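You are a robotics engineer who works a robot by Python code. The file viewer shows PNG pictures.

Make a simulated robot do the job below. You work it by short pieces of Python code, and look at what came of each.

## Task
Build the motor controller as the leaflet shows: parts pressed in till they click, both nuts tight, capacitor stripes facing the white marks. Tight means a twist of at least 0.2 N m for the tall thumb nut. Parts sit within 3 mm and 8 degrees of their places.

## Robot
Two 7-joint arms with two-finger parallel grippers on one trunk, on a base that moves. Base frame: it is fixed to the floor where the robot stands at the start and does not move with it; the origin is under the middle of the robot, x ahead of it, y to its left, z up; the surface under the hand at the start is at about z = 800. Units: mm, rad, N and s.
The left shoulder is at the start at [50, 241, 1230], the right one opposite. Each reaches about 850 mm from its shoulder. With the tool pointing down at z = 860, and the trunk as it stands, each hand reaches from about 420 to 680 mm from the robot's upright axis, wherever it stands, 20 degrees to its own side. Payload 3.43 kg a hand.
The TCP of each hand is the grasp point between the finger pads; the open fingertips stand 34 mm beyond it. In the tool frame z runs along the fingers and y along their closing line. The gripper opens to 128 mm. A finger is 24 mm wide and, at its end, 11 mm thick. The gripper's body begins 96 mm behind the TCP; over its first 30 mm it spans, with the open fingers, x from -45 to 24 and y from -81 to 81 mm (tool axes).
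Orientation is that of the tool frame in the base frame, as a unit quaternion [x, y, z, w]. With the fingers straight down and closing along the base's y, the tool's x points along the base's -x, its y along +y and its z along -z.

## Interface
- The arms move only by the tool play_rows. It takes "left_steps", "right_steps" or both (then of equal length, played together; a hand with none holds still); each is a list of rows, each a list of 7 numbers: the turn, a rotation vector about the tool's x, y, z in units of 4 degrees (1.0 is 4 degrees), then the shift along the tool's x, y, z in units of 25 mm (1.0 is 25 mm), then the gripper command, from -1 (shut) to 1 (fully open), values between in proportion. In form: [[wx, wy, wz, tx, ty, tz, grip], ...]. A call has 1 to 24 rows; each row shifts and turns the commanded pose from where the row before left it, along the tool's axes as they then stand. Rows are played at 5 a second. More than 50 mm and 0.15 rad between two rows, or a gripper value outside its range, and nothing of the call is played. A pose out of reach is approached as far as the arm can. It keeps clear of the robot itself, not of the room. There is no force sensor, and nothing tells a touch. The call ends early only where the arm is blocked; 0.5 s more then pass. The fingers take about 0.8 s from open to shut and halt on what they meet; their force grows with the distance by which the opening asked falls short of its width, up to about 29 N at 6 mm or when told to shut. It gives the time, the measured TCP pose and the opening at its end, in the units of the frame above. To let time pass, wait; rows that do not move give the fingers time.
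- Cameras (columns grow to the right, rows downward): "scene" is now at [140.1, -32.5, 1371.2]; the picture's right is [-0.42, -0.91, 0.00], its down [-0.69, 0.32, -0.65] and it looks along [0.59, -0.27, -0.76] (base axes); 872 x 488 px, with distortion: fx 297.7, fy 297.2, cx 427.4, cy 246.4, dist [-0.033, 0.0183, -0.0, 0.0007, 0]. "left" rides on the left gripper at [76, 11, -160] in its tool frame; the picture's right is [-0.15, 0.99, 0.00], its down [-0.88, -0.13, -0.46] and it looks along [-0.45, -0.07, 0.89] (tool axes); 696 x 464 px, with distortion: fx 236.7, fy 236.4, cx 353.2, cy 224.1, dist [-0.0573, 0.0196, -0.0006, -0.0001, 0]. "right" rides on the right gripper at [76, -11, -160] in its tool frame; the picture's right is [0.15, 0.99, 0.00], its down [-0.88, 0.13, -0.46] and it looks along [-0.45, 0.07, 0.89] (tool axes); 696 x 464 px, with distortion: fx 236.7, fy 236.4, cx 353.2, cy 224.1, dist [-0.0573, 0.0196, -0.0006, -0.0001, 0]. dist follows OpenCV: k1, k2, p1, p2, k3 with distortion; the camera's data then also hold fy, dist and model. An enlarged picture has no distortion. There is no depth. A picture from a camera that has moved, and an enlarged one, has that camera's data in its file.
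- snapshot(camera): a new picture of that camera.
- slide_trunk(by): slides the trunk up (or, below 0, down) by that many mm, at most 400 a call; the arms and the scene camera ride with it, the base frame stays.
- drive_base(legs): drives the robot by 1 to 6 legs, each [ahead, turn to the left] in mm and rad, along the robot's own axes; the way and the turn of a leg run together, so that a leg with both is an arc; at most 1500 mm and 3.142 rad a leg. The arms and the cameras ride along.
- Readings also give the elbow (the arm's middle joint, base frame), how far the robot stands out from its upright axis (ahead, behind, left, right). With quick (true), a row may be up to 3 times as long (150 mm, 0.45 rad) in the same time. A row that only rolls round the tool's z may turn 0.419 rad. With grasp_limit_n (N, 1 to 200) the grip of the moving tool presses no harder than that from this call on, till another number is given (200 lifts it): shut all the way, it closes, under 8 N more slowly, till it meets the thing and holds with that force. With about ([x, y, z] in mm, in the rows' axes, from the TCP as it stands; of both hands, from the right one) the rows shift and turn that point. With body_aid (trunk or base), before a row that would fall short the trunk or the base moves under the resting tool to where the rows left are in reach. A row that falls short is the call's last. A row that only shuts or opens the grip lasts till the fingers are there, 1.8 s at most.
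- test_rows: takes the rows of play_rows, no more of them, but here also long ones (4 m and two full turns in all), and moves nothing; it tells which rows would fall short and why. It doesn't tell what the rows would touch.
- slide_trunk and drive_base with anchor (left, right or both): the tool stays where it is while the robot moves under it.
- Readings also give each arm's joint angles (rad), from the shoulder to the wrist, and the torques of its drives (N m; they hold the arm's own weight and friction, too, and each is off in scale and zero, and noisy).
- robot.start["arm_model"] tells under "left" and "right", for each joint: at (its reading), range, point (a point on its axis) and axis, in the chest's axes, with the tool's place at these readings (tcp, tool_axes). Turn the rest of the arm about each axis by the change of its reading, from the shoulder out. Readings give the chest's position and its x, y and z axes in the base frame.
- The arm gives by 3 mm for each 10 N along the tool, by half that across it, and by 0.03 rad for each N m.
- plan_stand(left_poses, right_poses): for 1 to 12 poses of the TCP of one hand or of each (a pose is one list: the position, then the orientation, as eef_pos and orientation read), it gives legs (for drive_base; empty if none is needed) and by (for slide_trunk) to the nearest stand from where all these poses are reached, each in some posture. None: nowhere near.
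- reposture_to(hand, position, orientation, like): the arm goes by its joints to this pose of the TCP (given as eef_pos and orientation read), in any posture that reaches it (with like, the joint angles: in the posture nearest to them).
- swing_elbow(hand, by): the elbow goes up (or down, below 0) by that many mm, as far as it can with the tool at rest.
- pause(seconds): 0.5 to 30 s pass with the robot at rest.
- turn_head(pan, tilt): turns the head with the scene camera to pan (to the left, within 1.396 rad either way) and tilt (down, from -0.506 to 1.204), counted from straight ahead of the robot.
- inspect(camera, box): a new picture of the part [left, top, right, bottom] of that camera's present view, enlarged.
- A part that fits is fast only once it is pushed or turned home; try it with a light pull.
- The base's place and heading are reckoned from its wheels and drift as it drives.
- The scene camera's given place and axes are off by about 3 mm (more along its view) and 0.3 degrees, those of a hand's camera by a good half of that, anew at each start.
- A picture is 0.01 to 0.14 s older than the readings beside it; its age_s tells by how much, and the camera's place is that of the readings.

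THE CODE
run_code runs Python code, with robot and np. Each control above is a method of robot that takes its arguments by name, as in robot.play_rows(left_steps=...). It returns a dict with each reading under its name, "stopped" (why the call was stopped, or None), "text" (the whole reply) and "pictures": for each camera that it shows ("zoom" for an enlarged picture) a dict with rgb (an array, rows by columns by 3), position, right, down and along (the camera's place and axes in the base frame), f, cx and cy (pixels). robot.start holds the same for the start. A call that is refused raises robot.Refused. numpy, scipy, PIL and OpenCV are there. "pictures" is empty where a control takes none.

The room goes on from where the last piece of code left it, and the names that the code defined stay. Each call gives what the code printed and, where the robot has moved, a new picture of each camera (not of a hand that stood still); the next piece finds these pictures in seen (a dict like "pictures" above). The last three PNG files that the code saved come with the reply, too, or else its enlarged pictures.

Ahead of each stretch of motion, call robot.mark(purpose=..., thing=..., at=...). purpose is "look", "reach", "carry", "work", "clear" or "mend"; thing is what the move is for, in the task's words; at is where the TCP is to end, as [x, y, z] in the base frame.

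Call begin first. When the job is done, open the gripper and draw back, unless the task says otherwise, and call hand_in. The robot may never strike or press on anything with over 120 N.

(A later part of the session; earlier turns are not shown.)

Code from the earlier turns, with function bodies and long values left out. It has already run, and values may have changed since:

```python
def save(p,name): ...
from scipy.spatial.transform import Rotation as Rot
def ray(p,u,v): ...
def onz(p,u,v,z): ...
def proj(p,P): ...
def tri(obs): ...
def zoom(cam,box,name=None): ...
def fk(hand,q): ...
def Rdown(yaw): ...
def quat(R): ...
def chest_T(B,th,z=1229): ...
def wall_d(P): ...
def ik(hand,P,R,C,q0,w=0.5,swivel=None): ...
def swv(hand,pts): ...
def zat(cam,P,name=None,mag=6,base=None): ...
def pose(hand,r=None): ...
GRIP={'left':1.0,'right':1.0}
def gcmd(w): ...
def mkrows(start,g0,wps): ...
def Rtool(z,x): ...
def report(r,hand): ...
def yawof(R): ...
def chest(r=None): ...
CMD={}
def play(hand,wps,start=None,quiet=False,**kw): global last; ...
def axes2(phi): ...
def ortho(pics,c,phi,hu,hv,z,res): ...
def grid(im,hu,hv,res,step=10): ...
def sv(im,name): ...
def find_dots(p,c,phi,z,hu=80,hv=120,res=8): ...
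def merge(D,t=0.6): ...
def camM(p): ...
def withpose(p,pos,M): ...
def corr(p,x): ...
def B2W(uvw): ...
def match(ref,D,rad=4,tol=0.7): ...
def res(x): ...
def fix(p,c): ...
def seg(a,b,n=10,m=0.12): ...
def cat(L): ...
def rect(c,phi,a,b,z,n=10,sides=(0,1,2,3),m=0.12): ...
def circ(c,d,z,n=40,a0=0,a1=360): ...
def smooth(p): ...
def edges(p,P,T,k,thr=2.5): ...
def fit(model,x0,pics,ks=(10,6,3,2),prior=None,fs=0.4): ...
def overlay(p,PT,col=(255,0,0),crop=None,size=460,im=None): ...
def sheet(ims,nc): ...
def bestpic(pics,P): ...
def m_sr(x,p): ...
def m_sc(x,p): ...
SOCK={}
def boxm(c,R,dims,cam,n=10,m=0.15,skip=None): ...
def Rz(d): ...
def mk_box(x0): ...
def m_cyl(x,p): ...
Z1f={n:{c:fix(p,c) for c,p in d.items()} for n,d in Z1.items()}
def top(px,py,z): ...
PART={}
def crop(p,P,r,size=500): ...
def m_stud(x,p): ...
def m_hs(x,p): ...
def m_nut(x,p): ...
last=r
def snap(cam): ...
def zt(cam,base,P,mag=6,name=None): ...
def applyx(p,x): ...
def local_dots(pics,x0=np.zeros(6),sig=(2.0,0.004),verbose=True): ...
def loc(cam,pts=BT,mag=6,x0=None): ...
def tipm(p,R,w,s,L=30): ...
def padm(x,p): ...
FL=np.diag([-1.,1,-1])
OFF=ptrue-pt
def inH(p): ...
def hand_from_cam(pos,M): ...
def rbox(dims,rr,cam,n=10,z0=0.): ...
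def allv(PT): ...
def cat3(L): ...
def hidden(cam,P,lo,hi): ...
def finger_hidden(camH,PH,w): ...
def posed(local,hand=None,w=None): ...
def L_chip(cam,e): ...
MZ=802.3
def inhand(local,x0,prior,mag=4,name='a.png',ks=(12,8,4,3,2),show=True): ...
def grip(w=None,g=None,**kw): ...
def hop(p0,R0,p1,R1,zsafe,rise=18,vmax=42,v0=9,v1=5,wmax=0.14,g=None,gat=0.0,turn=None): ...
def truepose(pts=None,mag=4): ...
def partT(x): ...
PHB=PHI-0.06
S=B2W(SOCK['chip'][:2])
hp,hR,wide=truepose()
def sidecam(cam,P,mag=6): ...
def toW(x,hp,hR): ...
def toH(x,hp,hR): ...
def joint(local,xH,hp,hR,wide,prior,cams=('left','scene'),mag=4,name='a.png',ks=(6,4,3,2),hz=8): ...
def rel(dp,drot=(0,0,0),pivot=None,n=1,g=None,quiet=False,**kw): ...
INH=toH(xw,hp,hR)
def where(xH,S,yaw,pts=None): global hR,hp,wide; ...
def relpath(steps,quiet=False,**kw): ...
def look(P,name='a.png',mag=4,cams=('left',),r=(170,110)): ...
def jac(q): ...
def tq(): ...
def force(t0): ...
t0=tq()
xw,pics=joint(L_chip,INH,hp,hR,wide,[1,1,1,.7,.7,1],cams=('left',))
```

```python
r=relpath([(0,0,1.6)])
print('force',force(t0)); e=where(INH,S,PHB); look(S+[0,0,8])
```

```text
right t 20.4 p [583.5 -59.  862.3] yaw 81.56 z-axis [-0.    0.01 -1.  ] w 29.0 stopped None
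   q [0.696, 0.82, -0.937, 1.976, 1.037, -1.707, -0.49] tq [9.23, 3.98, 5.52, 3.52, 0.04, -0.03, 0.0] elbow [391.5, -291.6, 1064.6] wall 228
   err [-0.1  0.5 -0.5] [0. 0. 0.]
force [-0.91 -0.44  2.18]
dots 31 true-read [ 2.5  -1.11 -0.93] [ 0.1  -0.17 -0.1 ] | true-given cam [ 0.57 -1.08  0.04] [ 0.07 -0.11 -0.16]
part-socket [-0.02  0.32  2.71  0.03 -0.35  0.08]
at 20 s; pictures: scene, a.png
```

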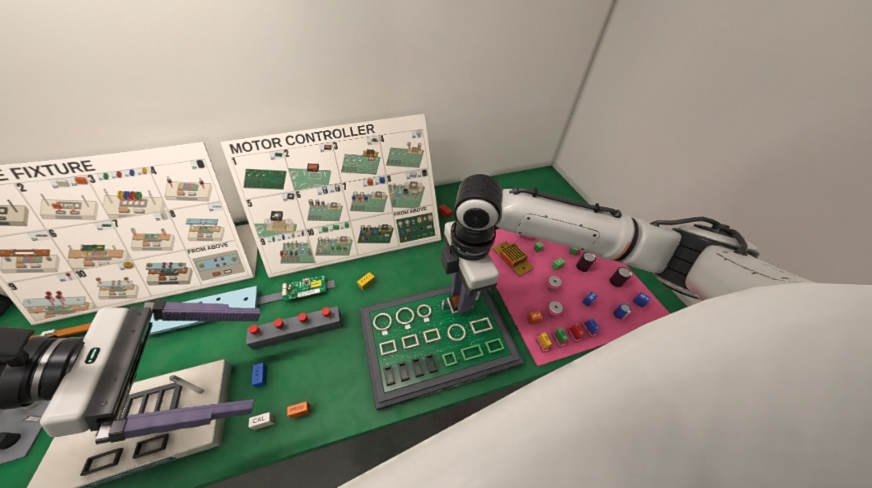

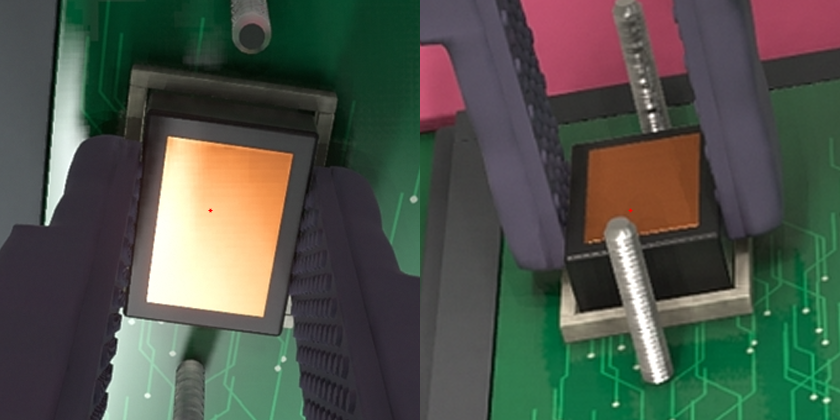

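```python
robot.mark(purpose='work',thing='chip',at=[float(v) for v in pose('right')[0]-[0,0,2.7]])
r=relpath([(0,-0.2,3.5)])
e=where(INH,S,PHB); t0=tq()
if max(abs(e[0]),abs(e[1]))<0.6:
    d=e[2]+0.3
    r=relpath([(-e[0],-e[1],-1.5),(0,0,-2.5),(0,0,-(d-4)),(0,0,-4),(0,0,-4),(0,0,-3)])
    print('force',force(t0)); e=where(INH,S,PHB)
    xw,pics=joint(L_chip,INH,hp,hR,wide,[1,1,1,.7,.7,1],cams=('left',)); print(xw[:3]-S)
```

```text
right t 21.0 p [584.5 -59.6 867.7] yaw 81.49 z-axis [-0.    0.01 -1.  ] w 29.0 stopped None
   q [0.703, 0.822, -0.934, 1.983, 1.044, -1.716, -0.487] tq [9.34, 3.97, 5.55, 3.41, 0.02, -0.05, 0.0] elbow [390.7, -289.2, 1067.6] wall 230
   err [ 1.  -0.4  1.9] [-0.    0.   -0.07]
dots 31 true-read [ 1.38 -0.34 -2.18] [ 0.11 -0.14 -0.03] | true-given cam [ 0.7  -1.66  1.27] [-0.15 -0.16 -0.11]
part-socket [-0.16  0.5   6.85  0.05 -0.32  0.07]
right t 22.5 p [585.7 -58.8 860.1] yaw 81.49 z-axis [-0.  0. -1.] w 29.0 stopped None
   q [0.695, 0.813, -0.942, 1.962, 1.026, -1.702, -0.496] tq [2.46, 2.38, 0.19, -1.08, -0.69, 1.48, -0.08] elbow [391.9, -287.6, 1064.9] wall 232
   err [ 1.04  1.3  10.55] [-0.32  0.02  0.  ]
force [  6.46   3.4  -27.43]
dots 32 true-read [ 0.64 -1.38 -1.64] [ 0.11 -0.25 -0.06] | true-given cam [ 0.6  -2.17  1.25] [-0.05 -0.16 -0.15]
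part-socket [ 0.36  0.03 -0.21 -0.28 -0.4   0.05]
joint [586.53 -59.62 819.2   -0.19   0.2   -8.59] {'n': 148, 'med': 0.24, 'inl': 0.86} inH [  0.5   -0.05 -39.25   0.23   0.35 -90.02]
[ 0.24  0.13 -0.3 ]
at 23 s; pictures: scene, right, a.png
```

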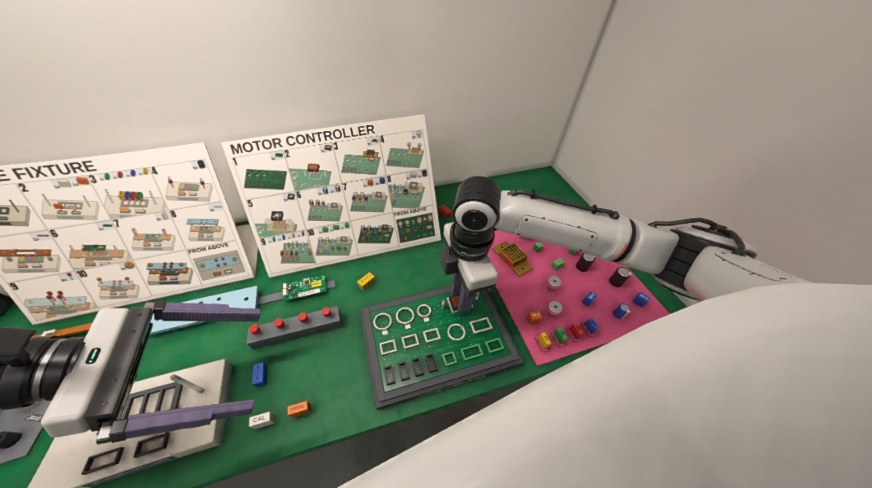

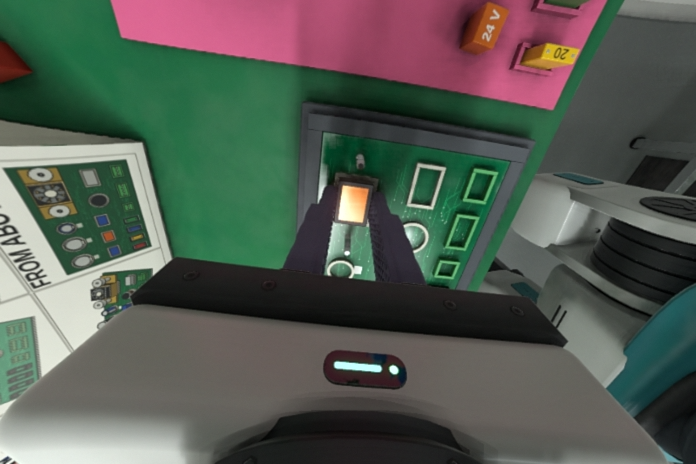

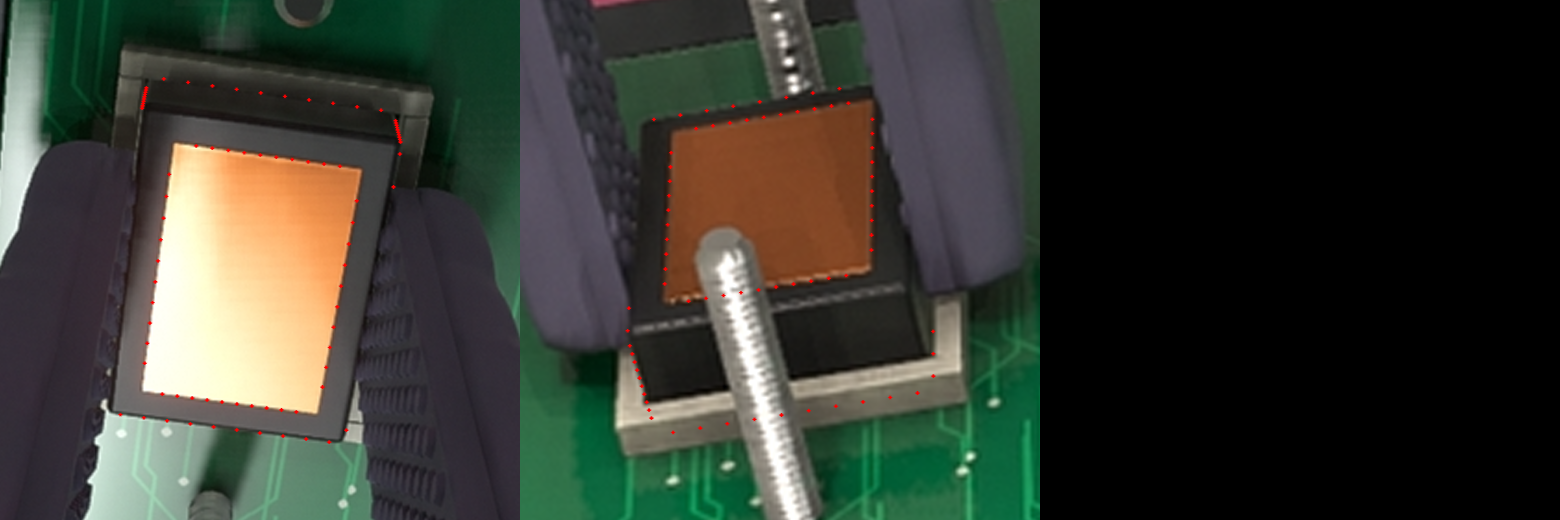

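```python
r=relpath([(0,0,7),(0,0,5),(0,0,2.2)])
print('force',force(t0)); e=where(INH,S,PHB)
xw,pics=joint(L_chip,INH,hp,hR,wide,[1,1,1,.7,.7,1],cams=('left',)); print(xw[:3]-S)
```

```text
right t 23.5 p [584.3 -59.9 862.9] yaw 81.56 z-axis [-0.    0.01 -1.  ] w 29.0 stopped None
   q [0.696, 0.822, -0.935, 1.976, 1.038, -1.707, -0.492] tq [9.34, 4.06, 5.5, 3.49, 0.02, -0.05, -0.01] elbow [394.9, -291.8, 1066.9] wall 228
   err [ -1.4  -1.1 -11.4] [0.25 0.06 0.07]
force [-0.03 -0.    0.02]
dots 32 true-read [ 1.86 -0.82 -1.19] [ 0.19 -0.24 -0.11] | true-given cam [ 0.34 -1.53  0.16] [-0.09 -0.06 -0.1 ]
part-socket [ 0.13 -0.28  3.05  0.05 -0.34  0.07]
joint [586.4  -59.98 822.49   0.02  -0.13  -8.38] {'n': 153, 'med': 0.18, 'inl': 0.9} inH [  0.46  -0.17 -39.23  -0.17   0.41 -89.84]
[ 0.11 -0.23  2.99]
at 24 s; pictures: scene, right, a.png
```

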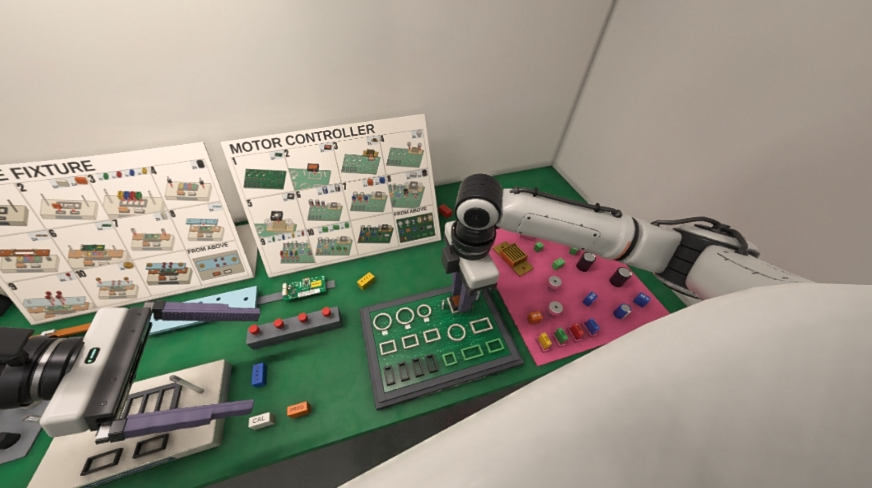

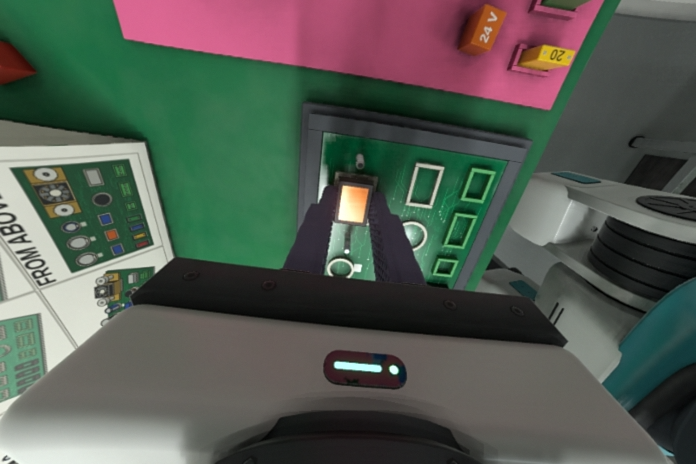

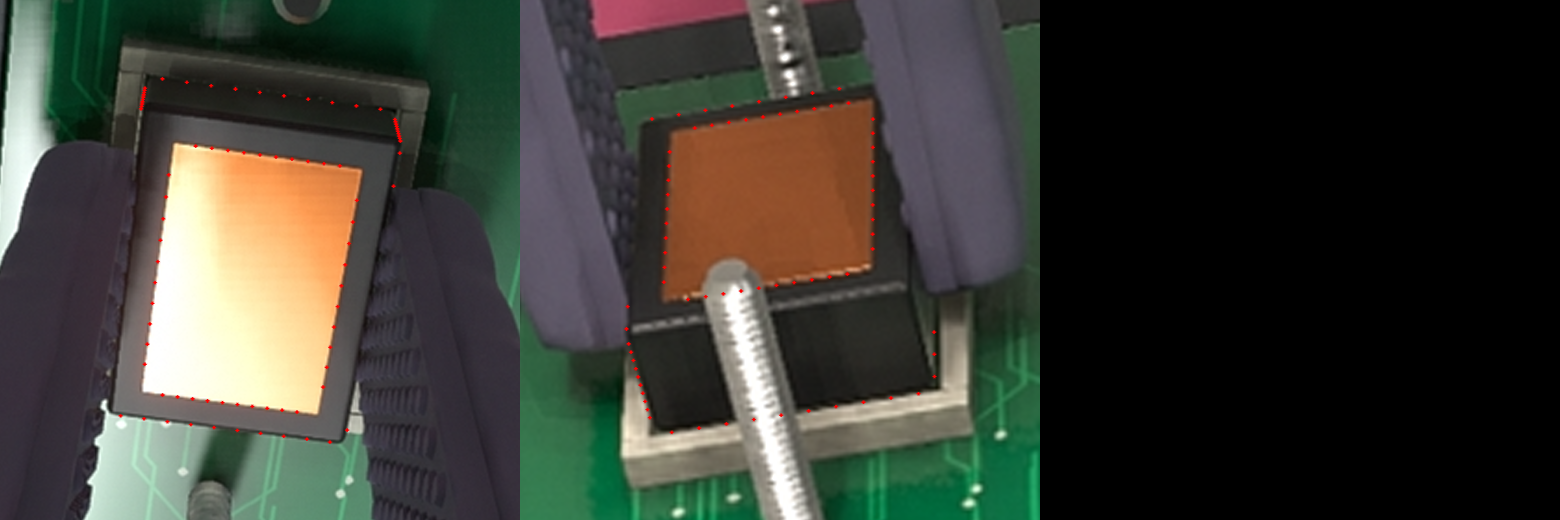

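```python
import io,contextlib
def qwhere(xH,S,yaw,pts=None):
    with contextlib.redirect_stdout(io.StringIO()): return where(xH,S,yaw,pts)
cz=2.85; P4=[B2W(uv) for uv in ((20,-50),(-35,-55),(20,5),(-35,10))]
for k in range(8):
    r=relpath([(-0.1 if k<2 else 0,0.1 if k<2 else 0,-0.7)],quiet=True); cz-=0.7
    e=qwhere(INH,S,PHB,P4); print('cmd %.2f'%cz,e,force(t0),r['time_s'])
look(S+[0,0,8])
```

```text
cmd 2.15 [ 0.27 -0.41  2.53  0.04 -0.35  0.07] [ 0.81  0.12 -2.27] 24.1
cmd 1.45 [ 0.22 -0.41  2.28  0.03 -0.35  0.07] [ 0.24 -0.02 -1.32] 24.4
cmd 0.75 [ 0.17 -0.39  1.32  0.04 -0.33  0.06] [ 0.69  0.16 -1.96] 24.8
cmd 0.05 [ 0.15 -0.38  0.17  0.06 -0.33  0.06] [ 0.73  0.23 -2.02] 25.3
cmd -0.65 [ 0.16 -0.39  0.12  0.04 -0.35  0.06] [ 0.24  0.12 -0.97] 25.6
cmd -1.35 [ 0.2  -0.39  0.09  0.04 -0.35  0.06] [ 1.45  0.32 -4.97] 26.0
cmd -2.05 [ 0.21 -0.39  0.03 -0.05 -0.35  0.05] [ 0.42  0.37 -3.32] 26.3
cmd -2.75 [ 0.21 -0.39  0.01 -0.06 -0.37  0.06] [ 1.44  0.47 -7.45] 26.6
at 27 s; pictures: scene, right, a.png
```

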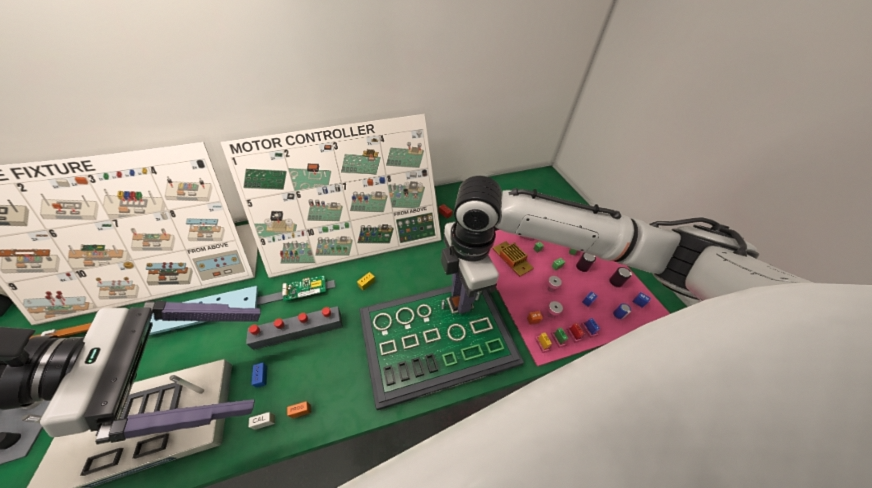

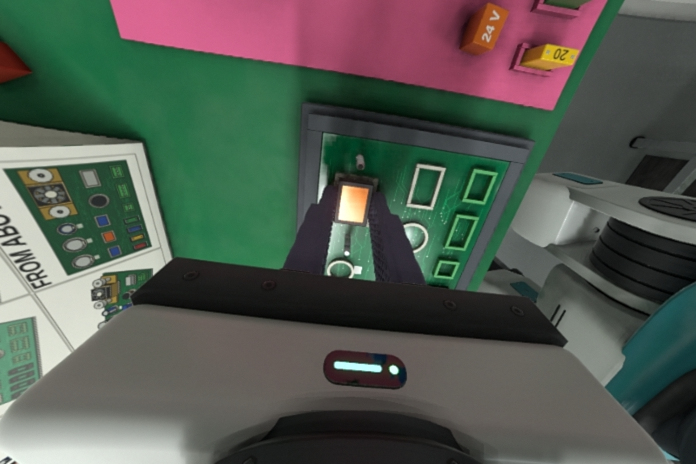

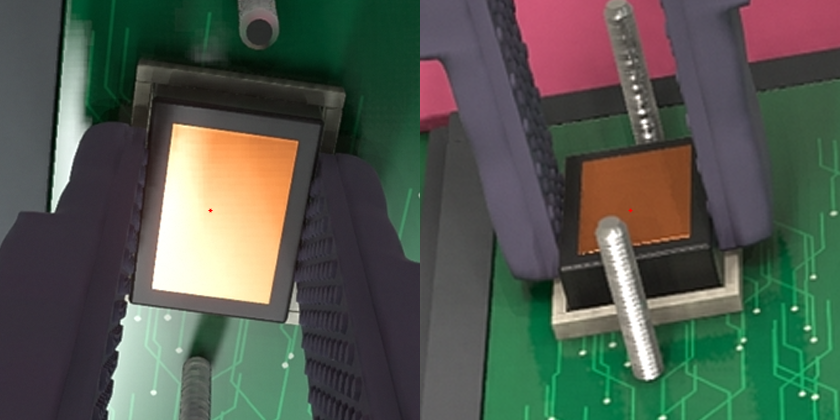

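```python
r=relpath([(0,0.2,6),(0,0,6.5)],quiet=True); cz+=12.5
e=qwhere(INH,S,PHB,P4); print('cmd %.2f'%cz,e,force(t0))
r=relpath([(-e[0],-e[1],-3.5),(0,0,-2.5),(0,0,-1.5)],quiet=True); cz-=7.5
e=qwhere(INH,S,PHB,P4); print('cmd %.2f'%cz,e,force(t0))
for k in range(4):
    r=relpath([(0,0,-0.8)],quiet=True); cz-=0.8
    e=qwhere(INH,S,PHB,P4); print('cmd %.2f'%cz,e,force(t0),r['time_s'])
look(S+[0,0,8])
```

```text
cmd 9.75 [-0.33 -0.13  9.73  0.08 -0.31  0.07] [0.01 0.1  0.3 ]
cmd 2.25 [ 0.48  0.27  2.78  0.   -0.33  0.07] [ 0.91  0.36 -2.17]
cmd 1.45 [ 0.43  0.02  1.39  0.   -0.33  0.05] [ 0.75  0.55 -1.83] 28.7
cmd 0.65 [ 0.45  0.13  1.32  0.01 -0.33  0.05] [ 0.43  0.44 -0.81] 29.0
cmd -0.15 [ 0.45  0.15  0.25  0.02 -0.33  0.06] [ 0.74  0.53 -1.96] 29.4
cmd -0.95 [ 0.46  0.19  0.08  0.02 -0.34  0.06] [ 1.33  0.26 -4.93] 29.8
at 30 s; pictures: scene, a.png
```

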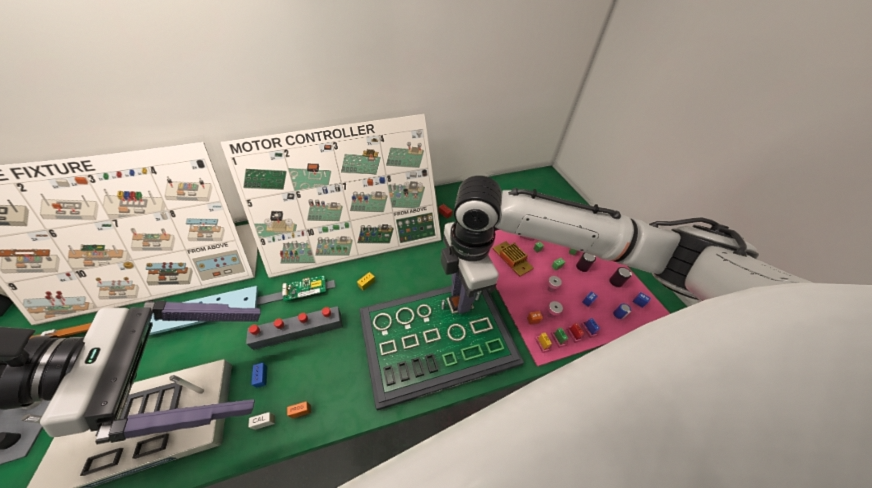

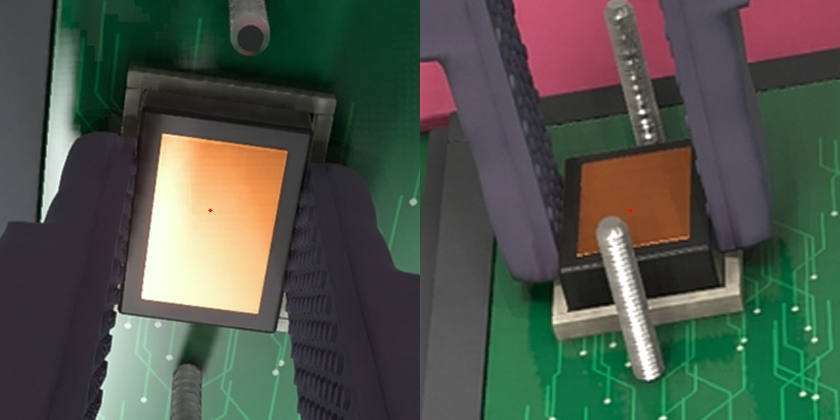

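```python
CM=[hp+np.array([0.3,0.1,-0.95])-e[:3], hR@FL]     # aim of the right hand in my frame
def go(wps,quiet=False,**kw):
    r=play('right',wps,start=(CM[0],CM[1]),quiet=True,**kw); CM[0],CM[1]=CMD['right']
    if not quiet:
        p,R=pose('right'); print('t',r['time_s'],'aim',CM[0],'yaw %.2f'%yawof(CM[1]),'read-aim',p-CM[0],'w',r['right_grip_width'],'q',np.array(r['right_joint angles']),'elbow wall',round(wall_d(r['right_elbow'])))
    return r
def steps(L,quiet=True,**kw):
    p=CM[0].copy(); wps=[]
    for s in L:
        p=p+np.array(s[:3]); wp=dict(p=p,n=1)
        if len(s)>3: wp['g']=s[3]
        wps.append(wp)
    return go(wps,quiet,**kw)
def mark(purpose,thing,P): robot.mark(purpose=purpose,thing=thing,at=[float(v) for v in np.array(P)-OFF])
OFF=np.array([1.7,-0.65,-1.3])
r=steps([(0,0,-5),(0,0,-5),(0,0,-4.5)]); print(force(t0), qwhere(INH,S,PHB,P4))
mark('clear','chip',CM[0]+[0,0,55])
r=steps([(0,0,8),(0,0,6.5),(0,0,0,gcmd(40))])
print(last['right_grip_width'])
def L_hs(cam,e):
    P,T=m_hs([0,0,0,5,44,100,7.2,38,26,44,20.5,23.4,22],None)
    v=~hidden(cam,P+(cam-P)*0.004,np.array([-21.8,-23.3,5.2]),np.array([21.8,23.3,21.8]))
    for s in (1,-1):
        ys=sorted([s*20.7,s*23.3]); v&=~hidden(cam,P+(cam-P)*0.004,np.array([-21.8,ys[0],20]),np.array([21.8,ys[1],25.8]))
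    return P,T,v
H=PART['hs']; psi=H[2]+90
tg=np.array([H[0],H[1],MZ+8+34])
mark('reach','heat sink',tg)
wps=hop(CM[0],CM[1],tg,Rdown(psi),890,g=gcmd(56),gat=0.0)
r=go(wps)
x,p=inhand(L_hs,[0,0,-42,0,0,-90],[2,2,2,.3,.3,2],mag=2.6)
```

```text
[  7.23   3.69 -33.88] [ 0.63  0.38 -0.74 -0.11 -0.58  0.07]
39.9
t 35.2 aim [ 650.06 -241.84  844.3 ] yaw 6.33 read-aim [-1.86  1.34  1.  ] w 55.9 q [ 0.6   0.96 -0.66  1.54  1.07 -1.6   0.23] elbow wall 196
in hand [ -0.11  -0.54 -42.8    0.37  -0.19 -89.72] {'n': 134, 'med': 0.2, 'inl': 0.95}
at 35 s; pictures: scene, right, a.png
```

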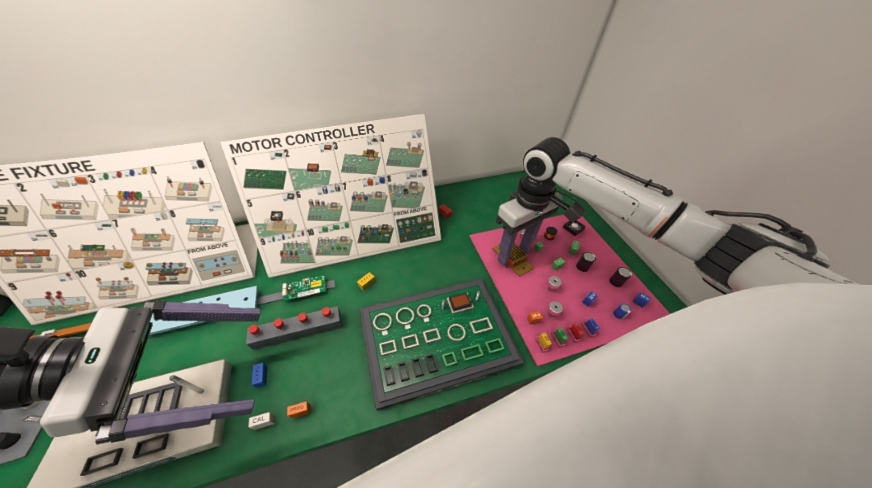

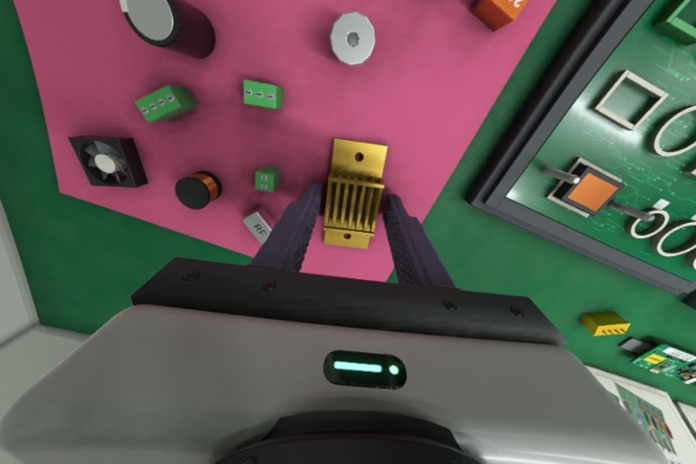

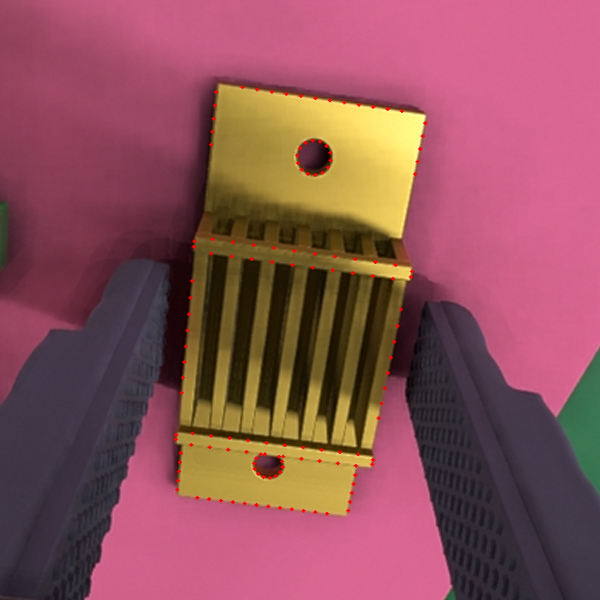

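```python
def close(**kw): 
    r=steps([(0,0,0,-1)],**kw); print('grip',r['right_grip_width']); return r
close()
INH,p=inhand(L_hs,x,[1,1,1,.5,.5,1],mag=2.6,show=False)
S=B2W((SOCK['studL'][:2]+SOCK['studR'][:2])/2); d=B2W(SOCK['studL'][:2])-B2W(SOCK['studR'][:2]); YS=np.degrees(np.arctan2(d[1],d[0]))-90; print(S,YS)
psi=YS-INH[5]; tg=S+[0,0,33.5]-Rz(psi)@INH[:3]
mark('carry','heat sink',tg-[0,0,21.5])
r=go(hop(CM[0],CM[1],tg,Rdown(psi),900,rise=14))
e=where(INH,S,YS)
xw,pics=joint(L_hs,INH,hp,hR,wide,[1,1,1,.7,.7,1],cams=('left','scene'),mag=2.6); print(xw[:3]-S,xw[3:5],xw[5]-YS)
```

```text
grip 43.0
in hand [  0.17  -0.03 -43.48   0.51  -0.16 -89.71] {'n': 117, 'med': 0.19, 'inl': 0.94}
[586.26 -59.81 819.5 ] -8.407786760364687
t 39.7 aim [586.21 -59.97 896.48] yaw 81.30 read-aim [-0.81  0.87  1.72] w 43.0 q [ 0.8   0.84 -0.95  2.01  1.13 -1.76 -0.43] elbow wall 231
dots 30 true-read [ 1.7  -0.37 -1.65] [ 0.22 -0.09 -0.09] | true-given cam [ 1.09 -0.98  1.18] [-0.13 -0.15 -0.19]
part-socket [ 0.85  0.68 33.57  0.48  0.55 -0.48]
joint [587.1  -59.31 853.42   0.34   0.65  -8.91] {'n': 275, 'med': 0.32, 'inl': 0.86} inH [ -0.01  -0.05 -43.13   0.59  -0.   -89.73]
[ 0.84  0.5  33.92] [0.34 0.65] -0.5005724305957742
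at 40 s; pictures: scene, right, a.png
```

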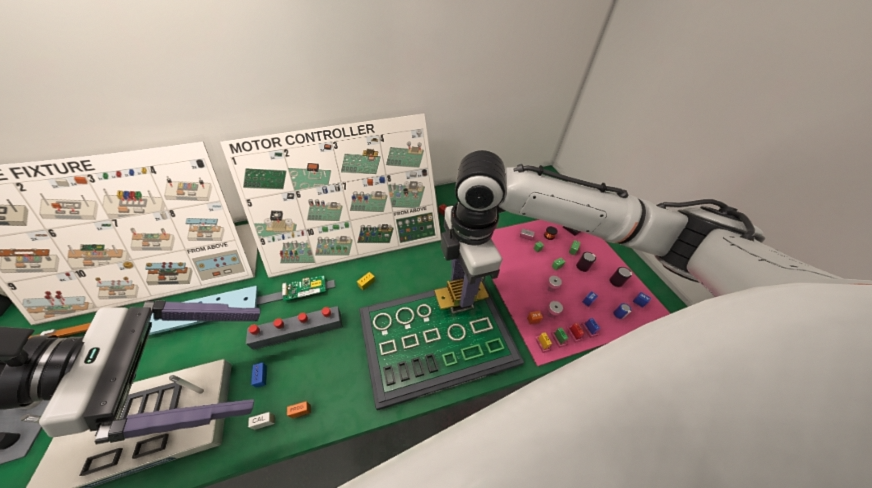

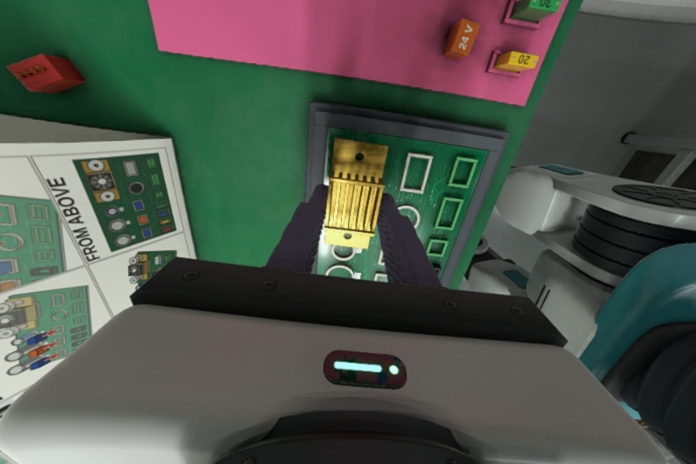

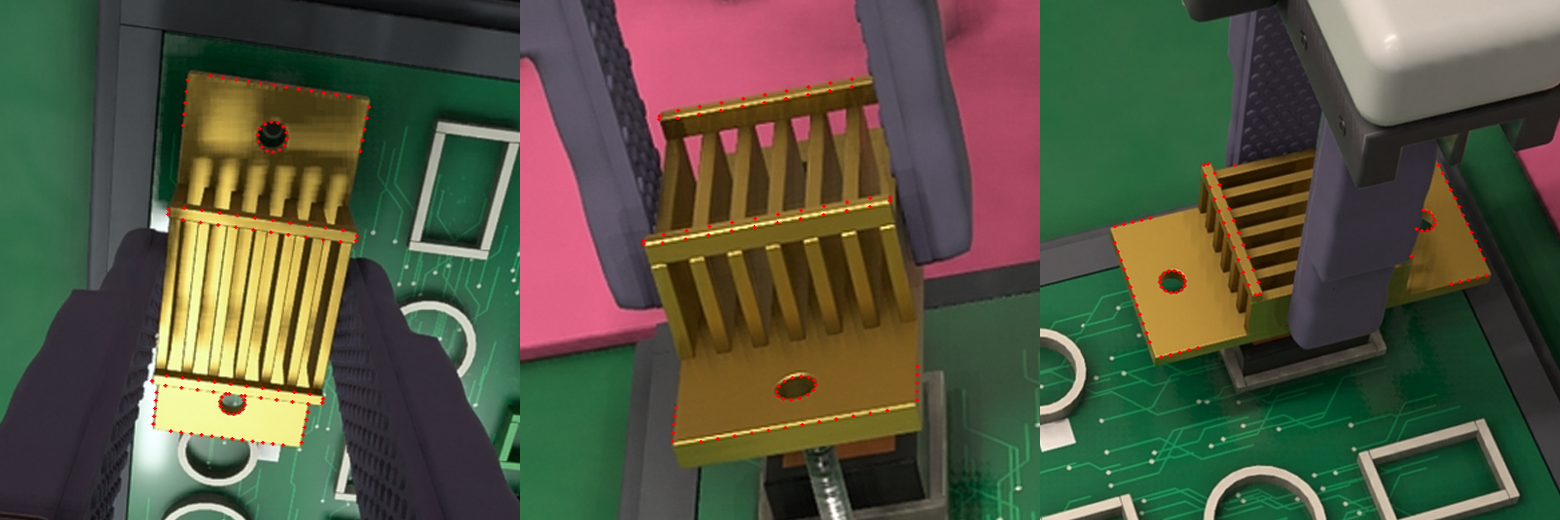

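```python
def adjust(dp,drot=(0,0,0),pivot=(0,0,0),then=(),n=1,**kw):
    dR=Rot.from_rotvec(np.radians(drot)).as_matrix(); pv=(CM[1]@FL)@np.array(pivot,float)
    p=CM[0]+np.array(dp,float)+pv-dR@pv; wps=[dict(p=p,R=dR@CM[1],n=n)]
    for s in then:
        p=p+np.array(s[:3]); wp=dict(p=p,n=1)
        if len(s)>3: wp['g']=s[3]
        wps.append(wp)
    return go(wps,quiet=True,**kw)
INH=toH(xw,hp,hR); e=np.r_[xw[:3]-S,xw[3:5],xw[5]-YS]; t0=tq()
adjust([-e[0],-e[1],-2.2],-e[3:6],INH[:3],then=[(0,0,-2.2)])
e=qwhere(INH,S,YS); print(e,force(t0))
if max(abs(e[0]),abs(e[1]))<0.8 and abs(e[5])<0.6:
    adjust([-e[0],-e[1],-2.5],[0,0,-e[5]],INH[:3],then=[(0,0,-3),(0,0,-3)])
    e=qwhere(INH,S,YS); print(e,force(t0))
look(S+[0,0,25],mag=2.6,r=(200,150))
```

```text
[-0.28 -0.22 28.75 -0.35 -0.08  0.33] [-0.29 -0.   -0.03]
[-0.56 -0.63 20.81 -0.37 -0.01 -0.19] [-0.12  0.14  0.34]
at 41 s; pictures: scene, right, a.png
```

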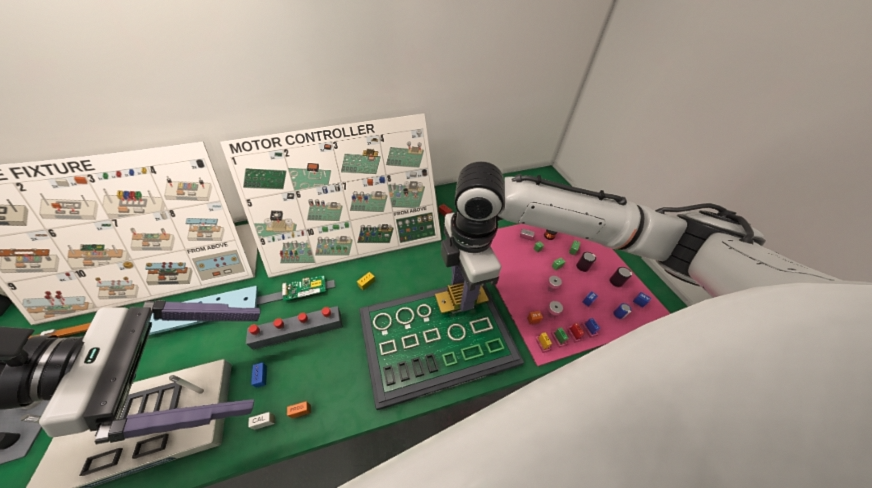

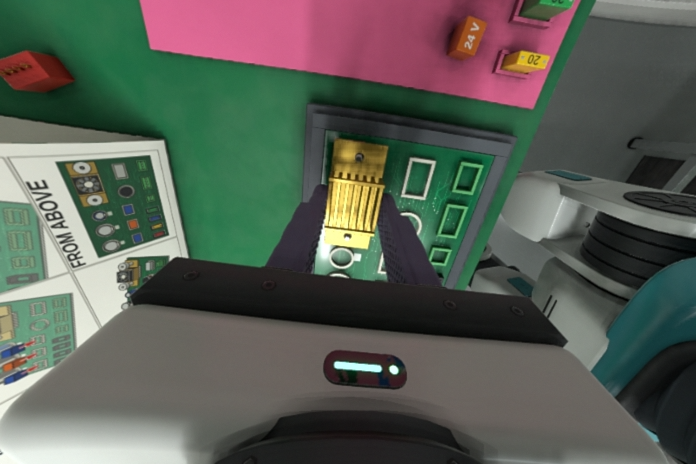

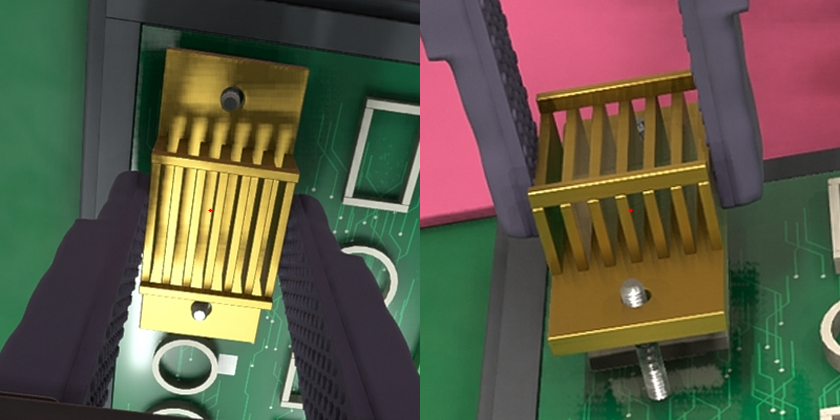

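```python
adjust([0.45,0.5,-4.5],[0.25,0,0.1],INH[:3],then=[(0,0,-4.3),(0,0,-4),(0,0,-4)])
e=qwhere(INH,S,YS); print(e,force(t0))
xw,pics=joint(L_hs,INH,hp,hR,wide,[1,1,1,.7,.7,1],cams=('left','scene'),mag=2.6); print(xw[:3]-S,xw[3:5],xw[5]-YS)
```

```text
[ 0.36  0.84 11.35 -0.28 -0.11 -0.09] [  2.71   0.88 -16.32]
joint [586.66 -58.98 830.91  -0.34  -0.24  -8.56] {'n': 270, 'med': 0.32, 'inl': 0.79} inH [ -0.01  -0.09 -43.06   0.46   0.04 -89.8 ]
[ 0.4   0.83 11.41] [-0.34 -0.24] -0.15420931062197063
at 42 s; pictures: scene, right, a.png
```

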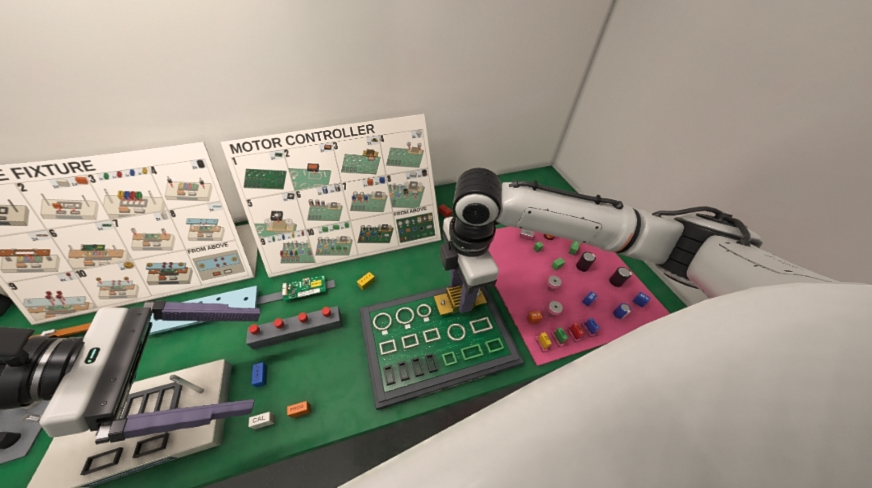

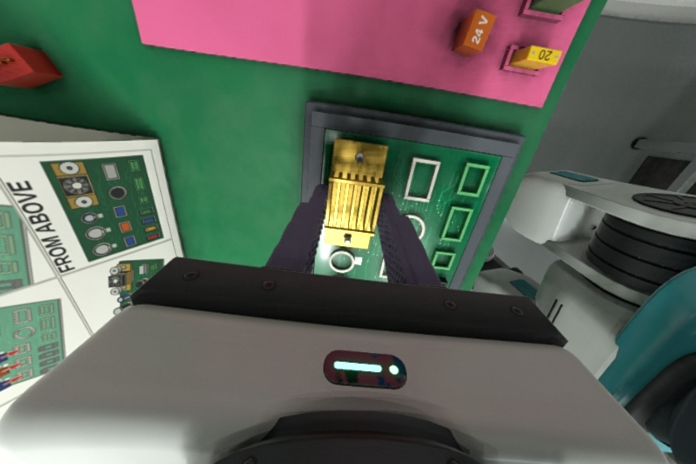

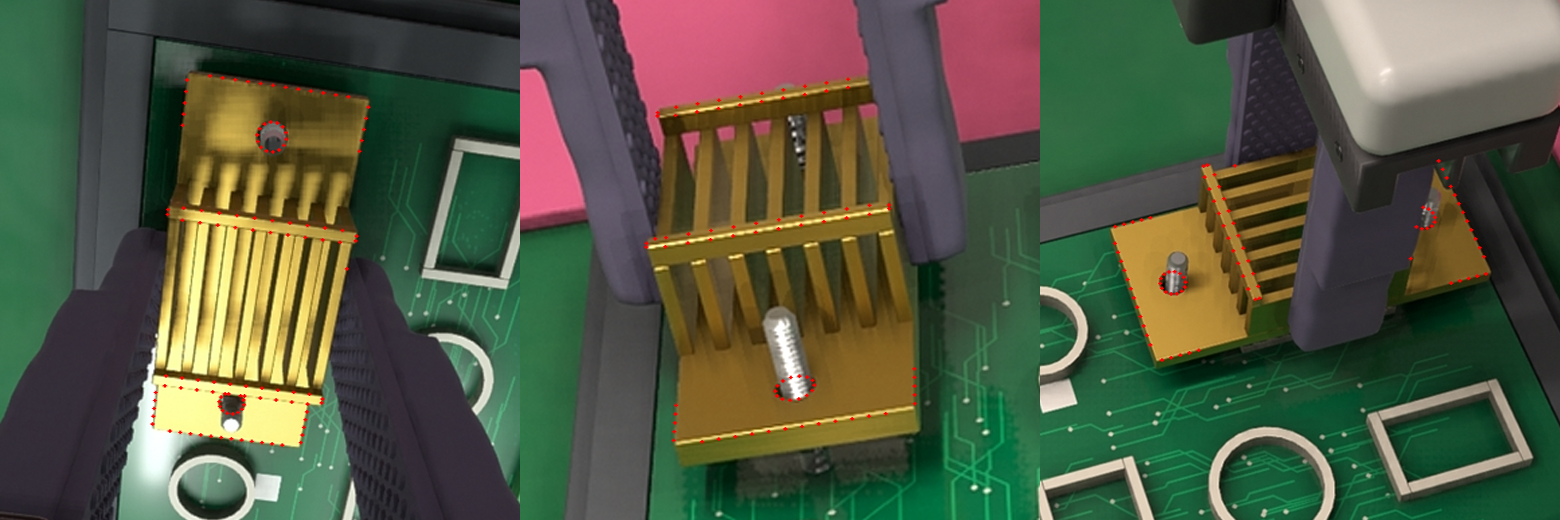

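```python
steps([(-0.1,-0.3,5),(-0.1,-0.4,2.4)])
e=qwhere(INH,S,YS); print(e,force(t0))
mark('clear','heat sink',CM[0]+[0,0,45])
steps([(0,0,0,gcmd(54))])
def poly(n,af,z,k=4,ph=0):
    R=af/2/np.cos(np.pi/n); a=np.radians(ph)+(np.arange(n+1)+.5)*2*np.pi/n
    K=np.stack([R*np.cos(a),R*np.sin(a),np.full(n+1,z)],1)
    return [seg(K[i],K[i+1],k,0.2) for i in range(n)]
def L_nut(cam,e):
    af,hd,hh,sd,H=e; L=[]; a=np.degrees(np.arctan2(cam[1],cam[0]))
    for (P,T),(Pb,Tb) in zip(poly(12,af-0.3,H-0.1),poly(12,af-0.3,H-hh+0.1)):
        nrm=P.mean(0)*[1,1,0]; nrm/=np.linalg.norm(nrm); front=(cam-P.mean(0))@nrm
        L.append((P,T,np.full(len(P),front<0))); L.append((Pb,Tb,np.full(len(P),front>0)))
    L.append(allv(circ([0,0],hd,H-0.2,20)))
    Ls=[circ([0,0],sd,0,12,a-70,a+70)]
    for s in (1,-1):
        q=sd/2*np.array([np.cos(np.radians(a+s*88)),np.sin(np.radians(a+s*88))]); Ls.append(seg([*q,0],[*q,H-hh],8))
    P,T=cat(Ls); t=(H-hh-P[:,2])/(cam[2]-P[:,2]); Q=P+(cam-P)*t[:,None]
    L.append((P,T,np.hypot(Q[:,0],Q[:,1])>af/2+1.2))
    return cat3(L)
ims=[]; NUT={}
for n in ('nut1','nut2'):
    pics=list(Z1f[n].values()); best=None
    for ph in (0,10,20):
        m=posed(L_nut); x,i=fit(m,[*PART[n][:2],MZ,0,0,ph,26,6.5,11,13,33],pics,ks=(4,3,2),prior=[1,1,0,0,0,20,1,1,1,1,1])
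        if best is None or i['med']<best[1]['med']: best=(x,i,m)
    NUT[n]=best[0]; print(n,best[:2]); ims+=[overlay(p,best[2](best[0],p),size=260) for p in pics]
sv(sheet(ims,4),'a.png')
```

```text
[ 0.14 -0.28 11.72 -0.15 -0.08 -0.07] [-0.72 -0.31 -0.23]
nut1 (array([ 490.06, -228.44,  802.3 ,    0.  ,    0.  ,    0.21,   26.32,    6.39,   11.28,   13.09,   33.22]), {'n': 308, 'med': 0.24, 'inl': 0.83})
nut2 (array([ 541.12, -269.36,  802.3 ,    0.  ,    0.  ,   23.07,   26.38,    6.38,   11.16,   13.07,   33.16]), {'n': 307, 'med': 0.3, 'inl': 0.8})
at 44 s; pictures: scene, right, a.png
```

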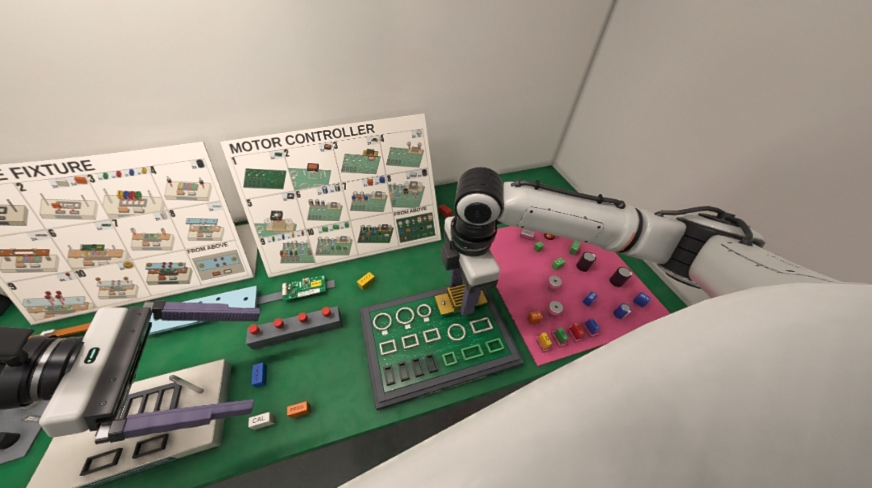

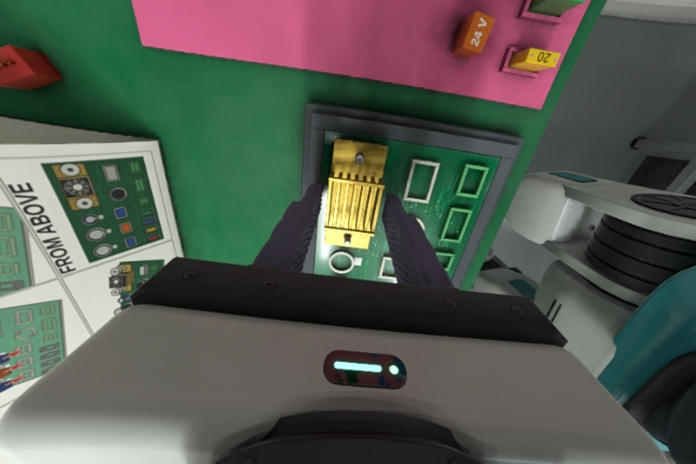

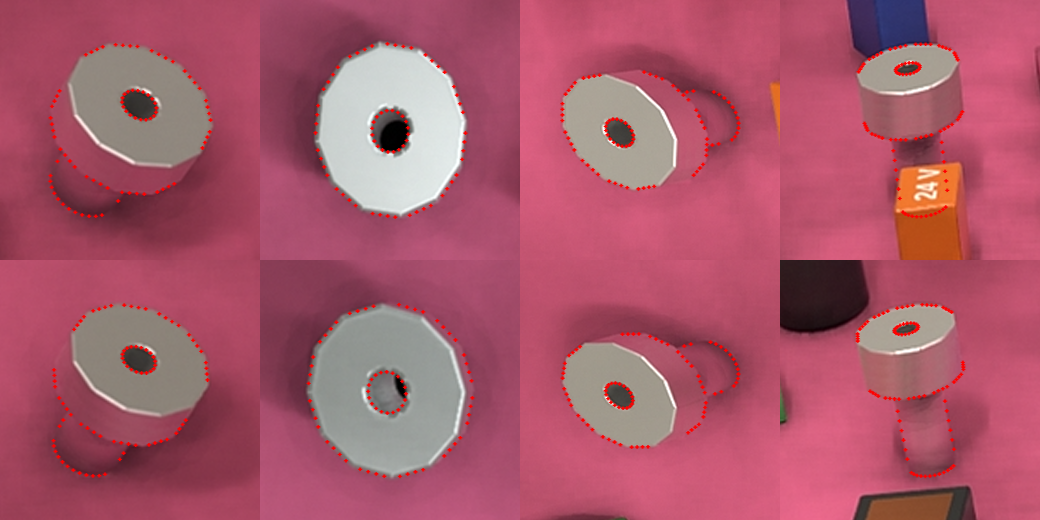

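```python
NE=[26.35,6.4,11.2,13.08,33.2]
def rolltest():
    t=last['text']; print([l for l in t.split('\n') if 'allow' in l])
def pick_nut(n,psi,zs):
    tg=np.array([*NUT[n][:2],MZ+33.2-9+34])
    mark('reach','thumb nut',tg)
    wps=hop(CM[0],CM[1],tg,Rdown(psi),zs,g=gcmd(35),gat=0.15,turn=psi-(yawof(CM[1])+150)%360+150)
    rows,_,_=mkrows((CM[0],CM[1]),GRIP['right'],wps); print(len(rows),robot.test_rows(right_steps=rows[:24])['text'])
    go(wps); rolltest()
    return inhand(L_nut,[0,0,-58.2,0,0,0]+NE,[2,2,1,.3,.3,4,0,0,0,0,0],mag=4)
x,p=pick_nut('nut2',173.07,897)
```

```text
16 every row is in reach
t 47.8 aim [ 541.12 -269.36  860.5 ] yaw 173.07 read-aim [-2.32  1.86  2.3 ] w 35.4 q [ 0.6   1.46 -0.97  1.93  1.34 -1.26 -2.54] elbow wall 123
["right joints allow a turn about the tool's z of: [5.411, -0.349]"]
in hand [  0.08  -0.01 -58.46  -1.21  -0.15  -0.23] {'n': 65, 'med': 0.13, 'inl': 0.86}
at 48 s; pictures: scene, right, a.png
```

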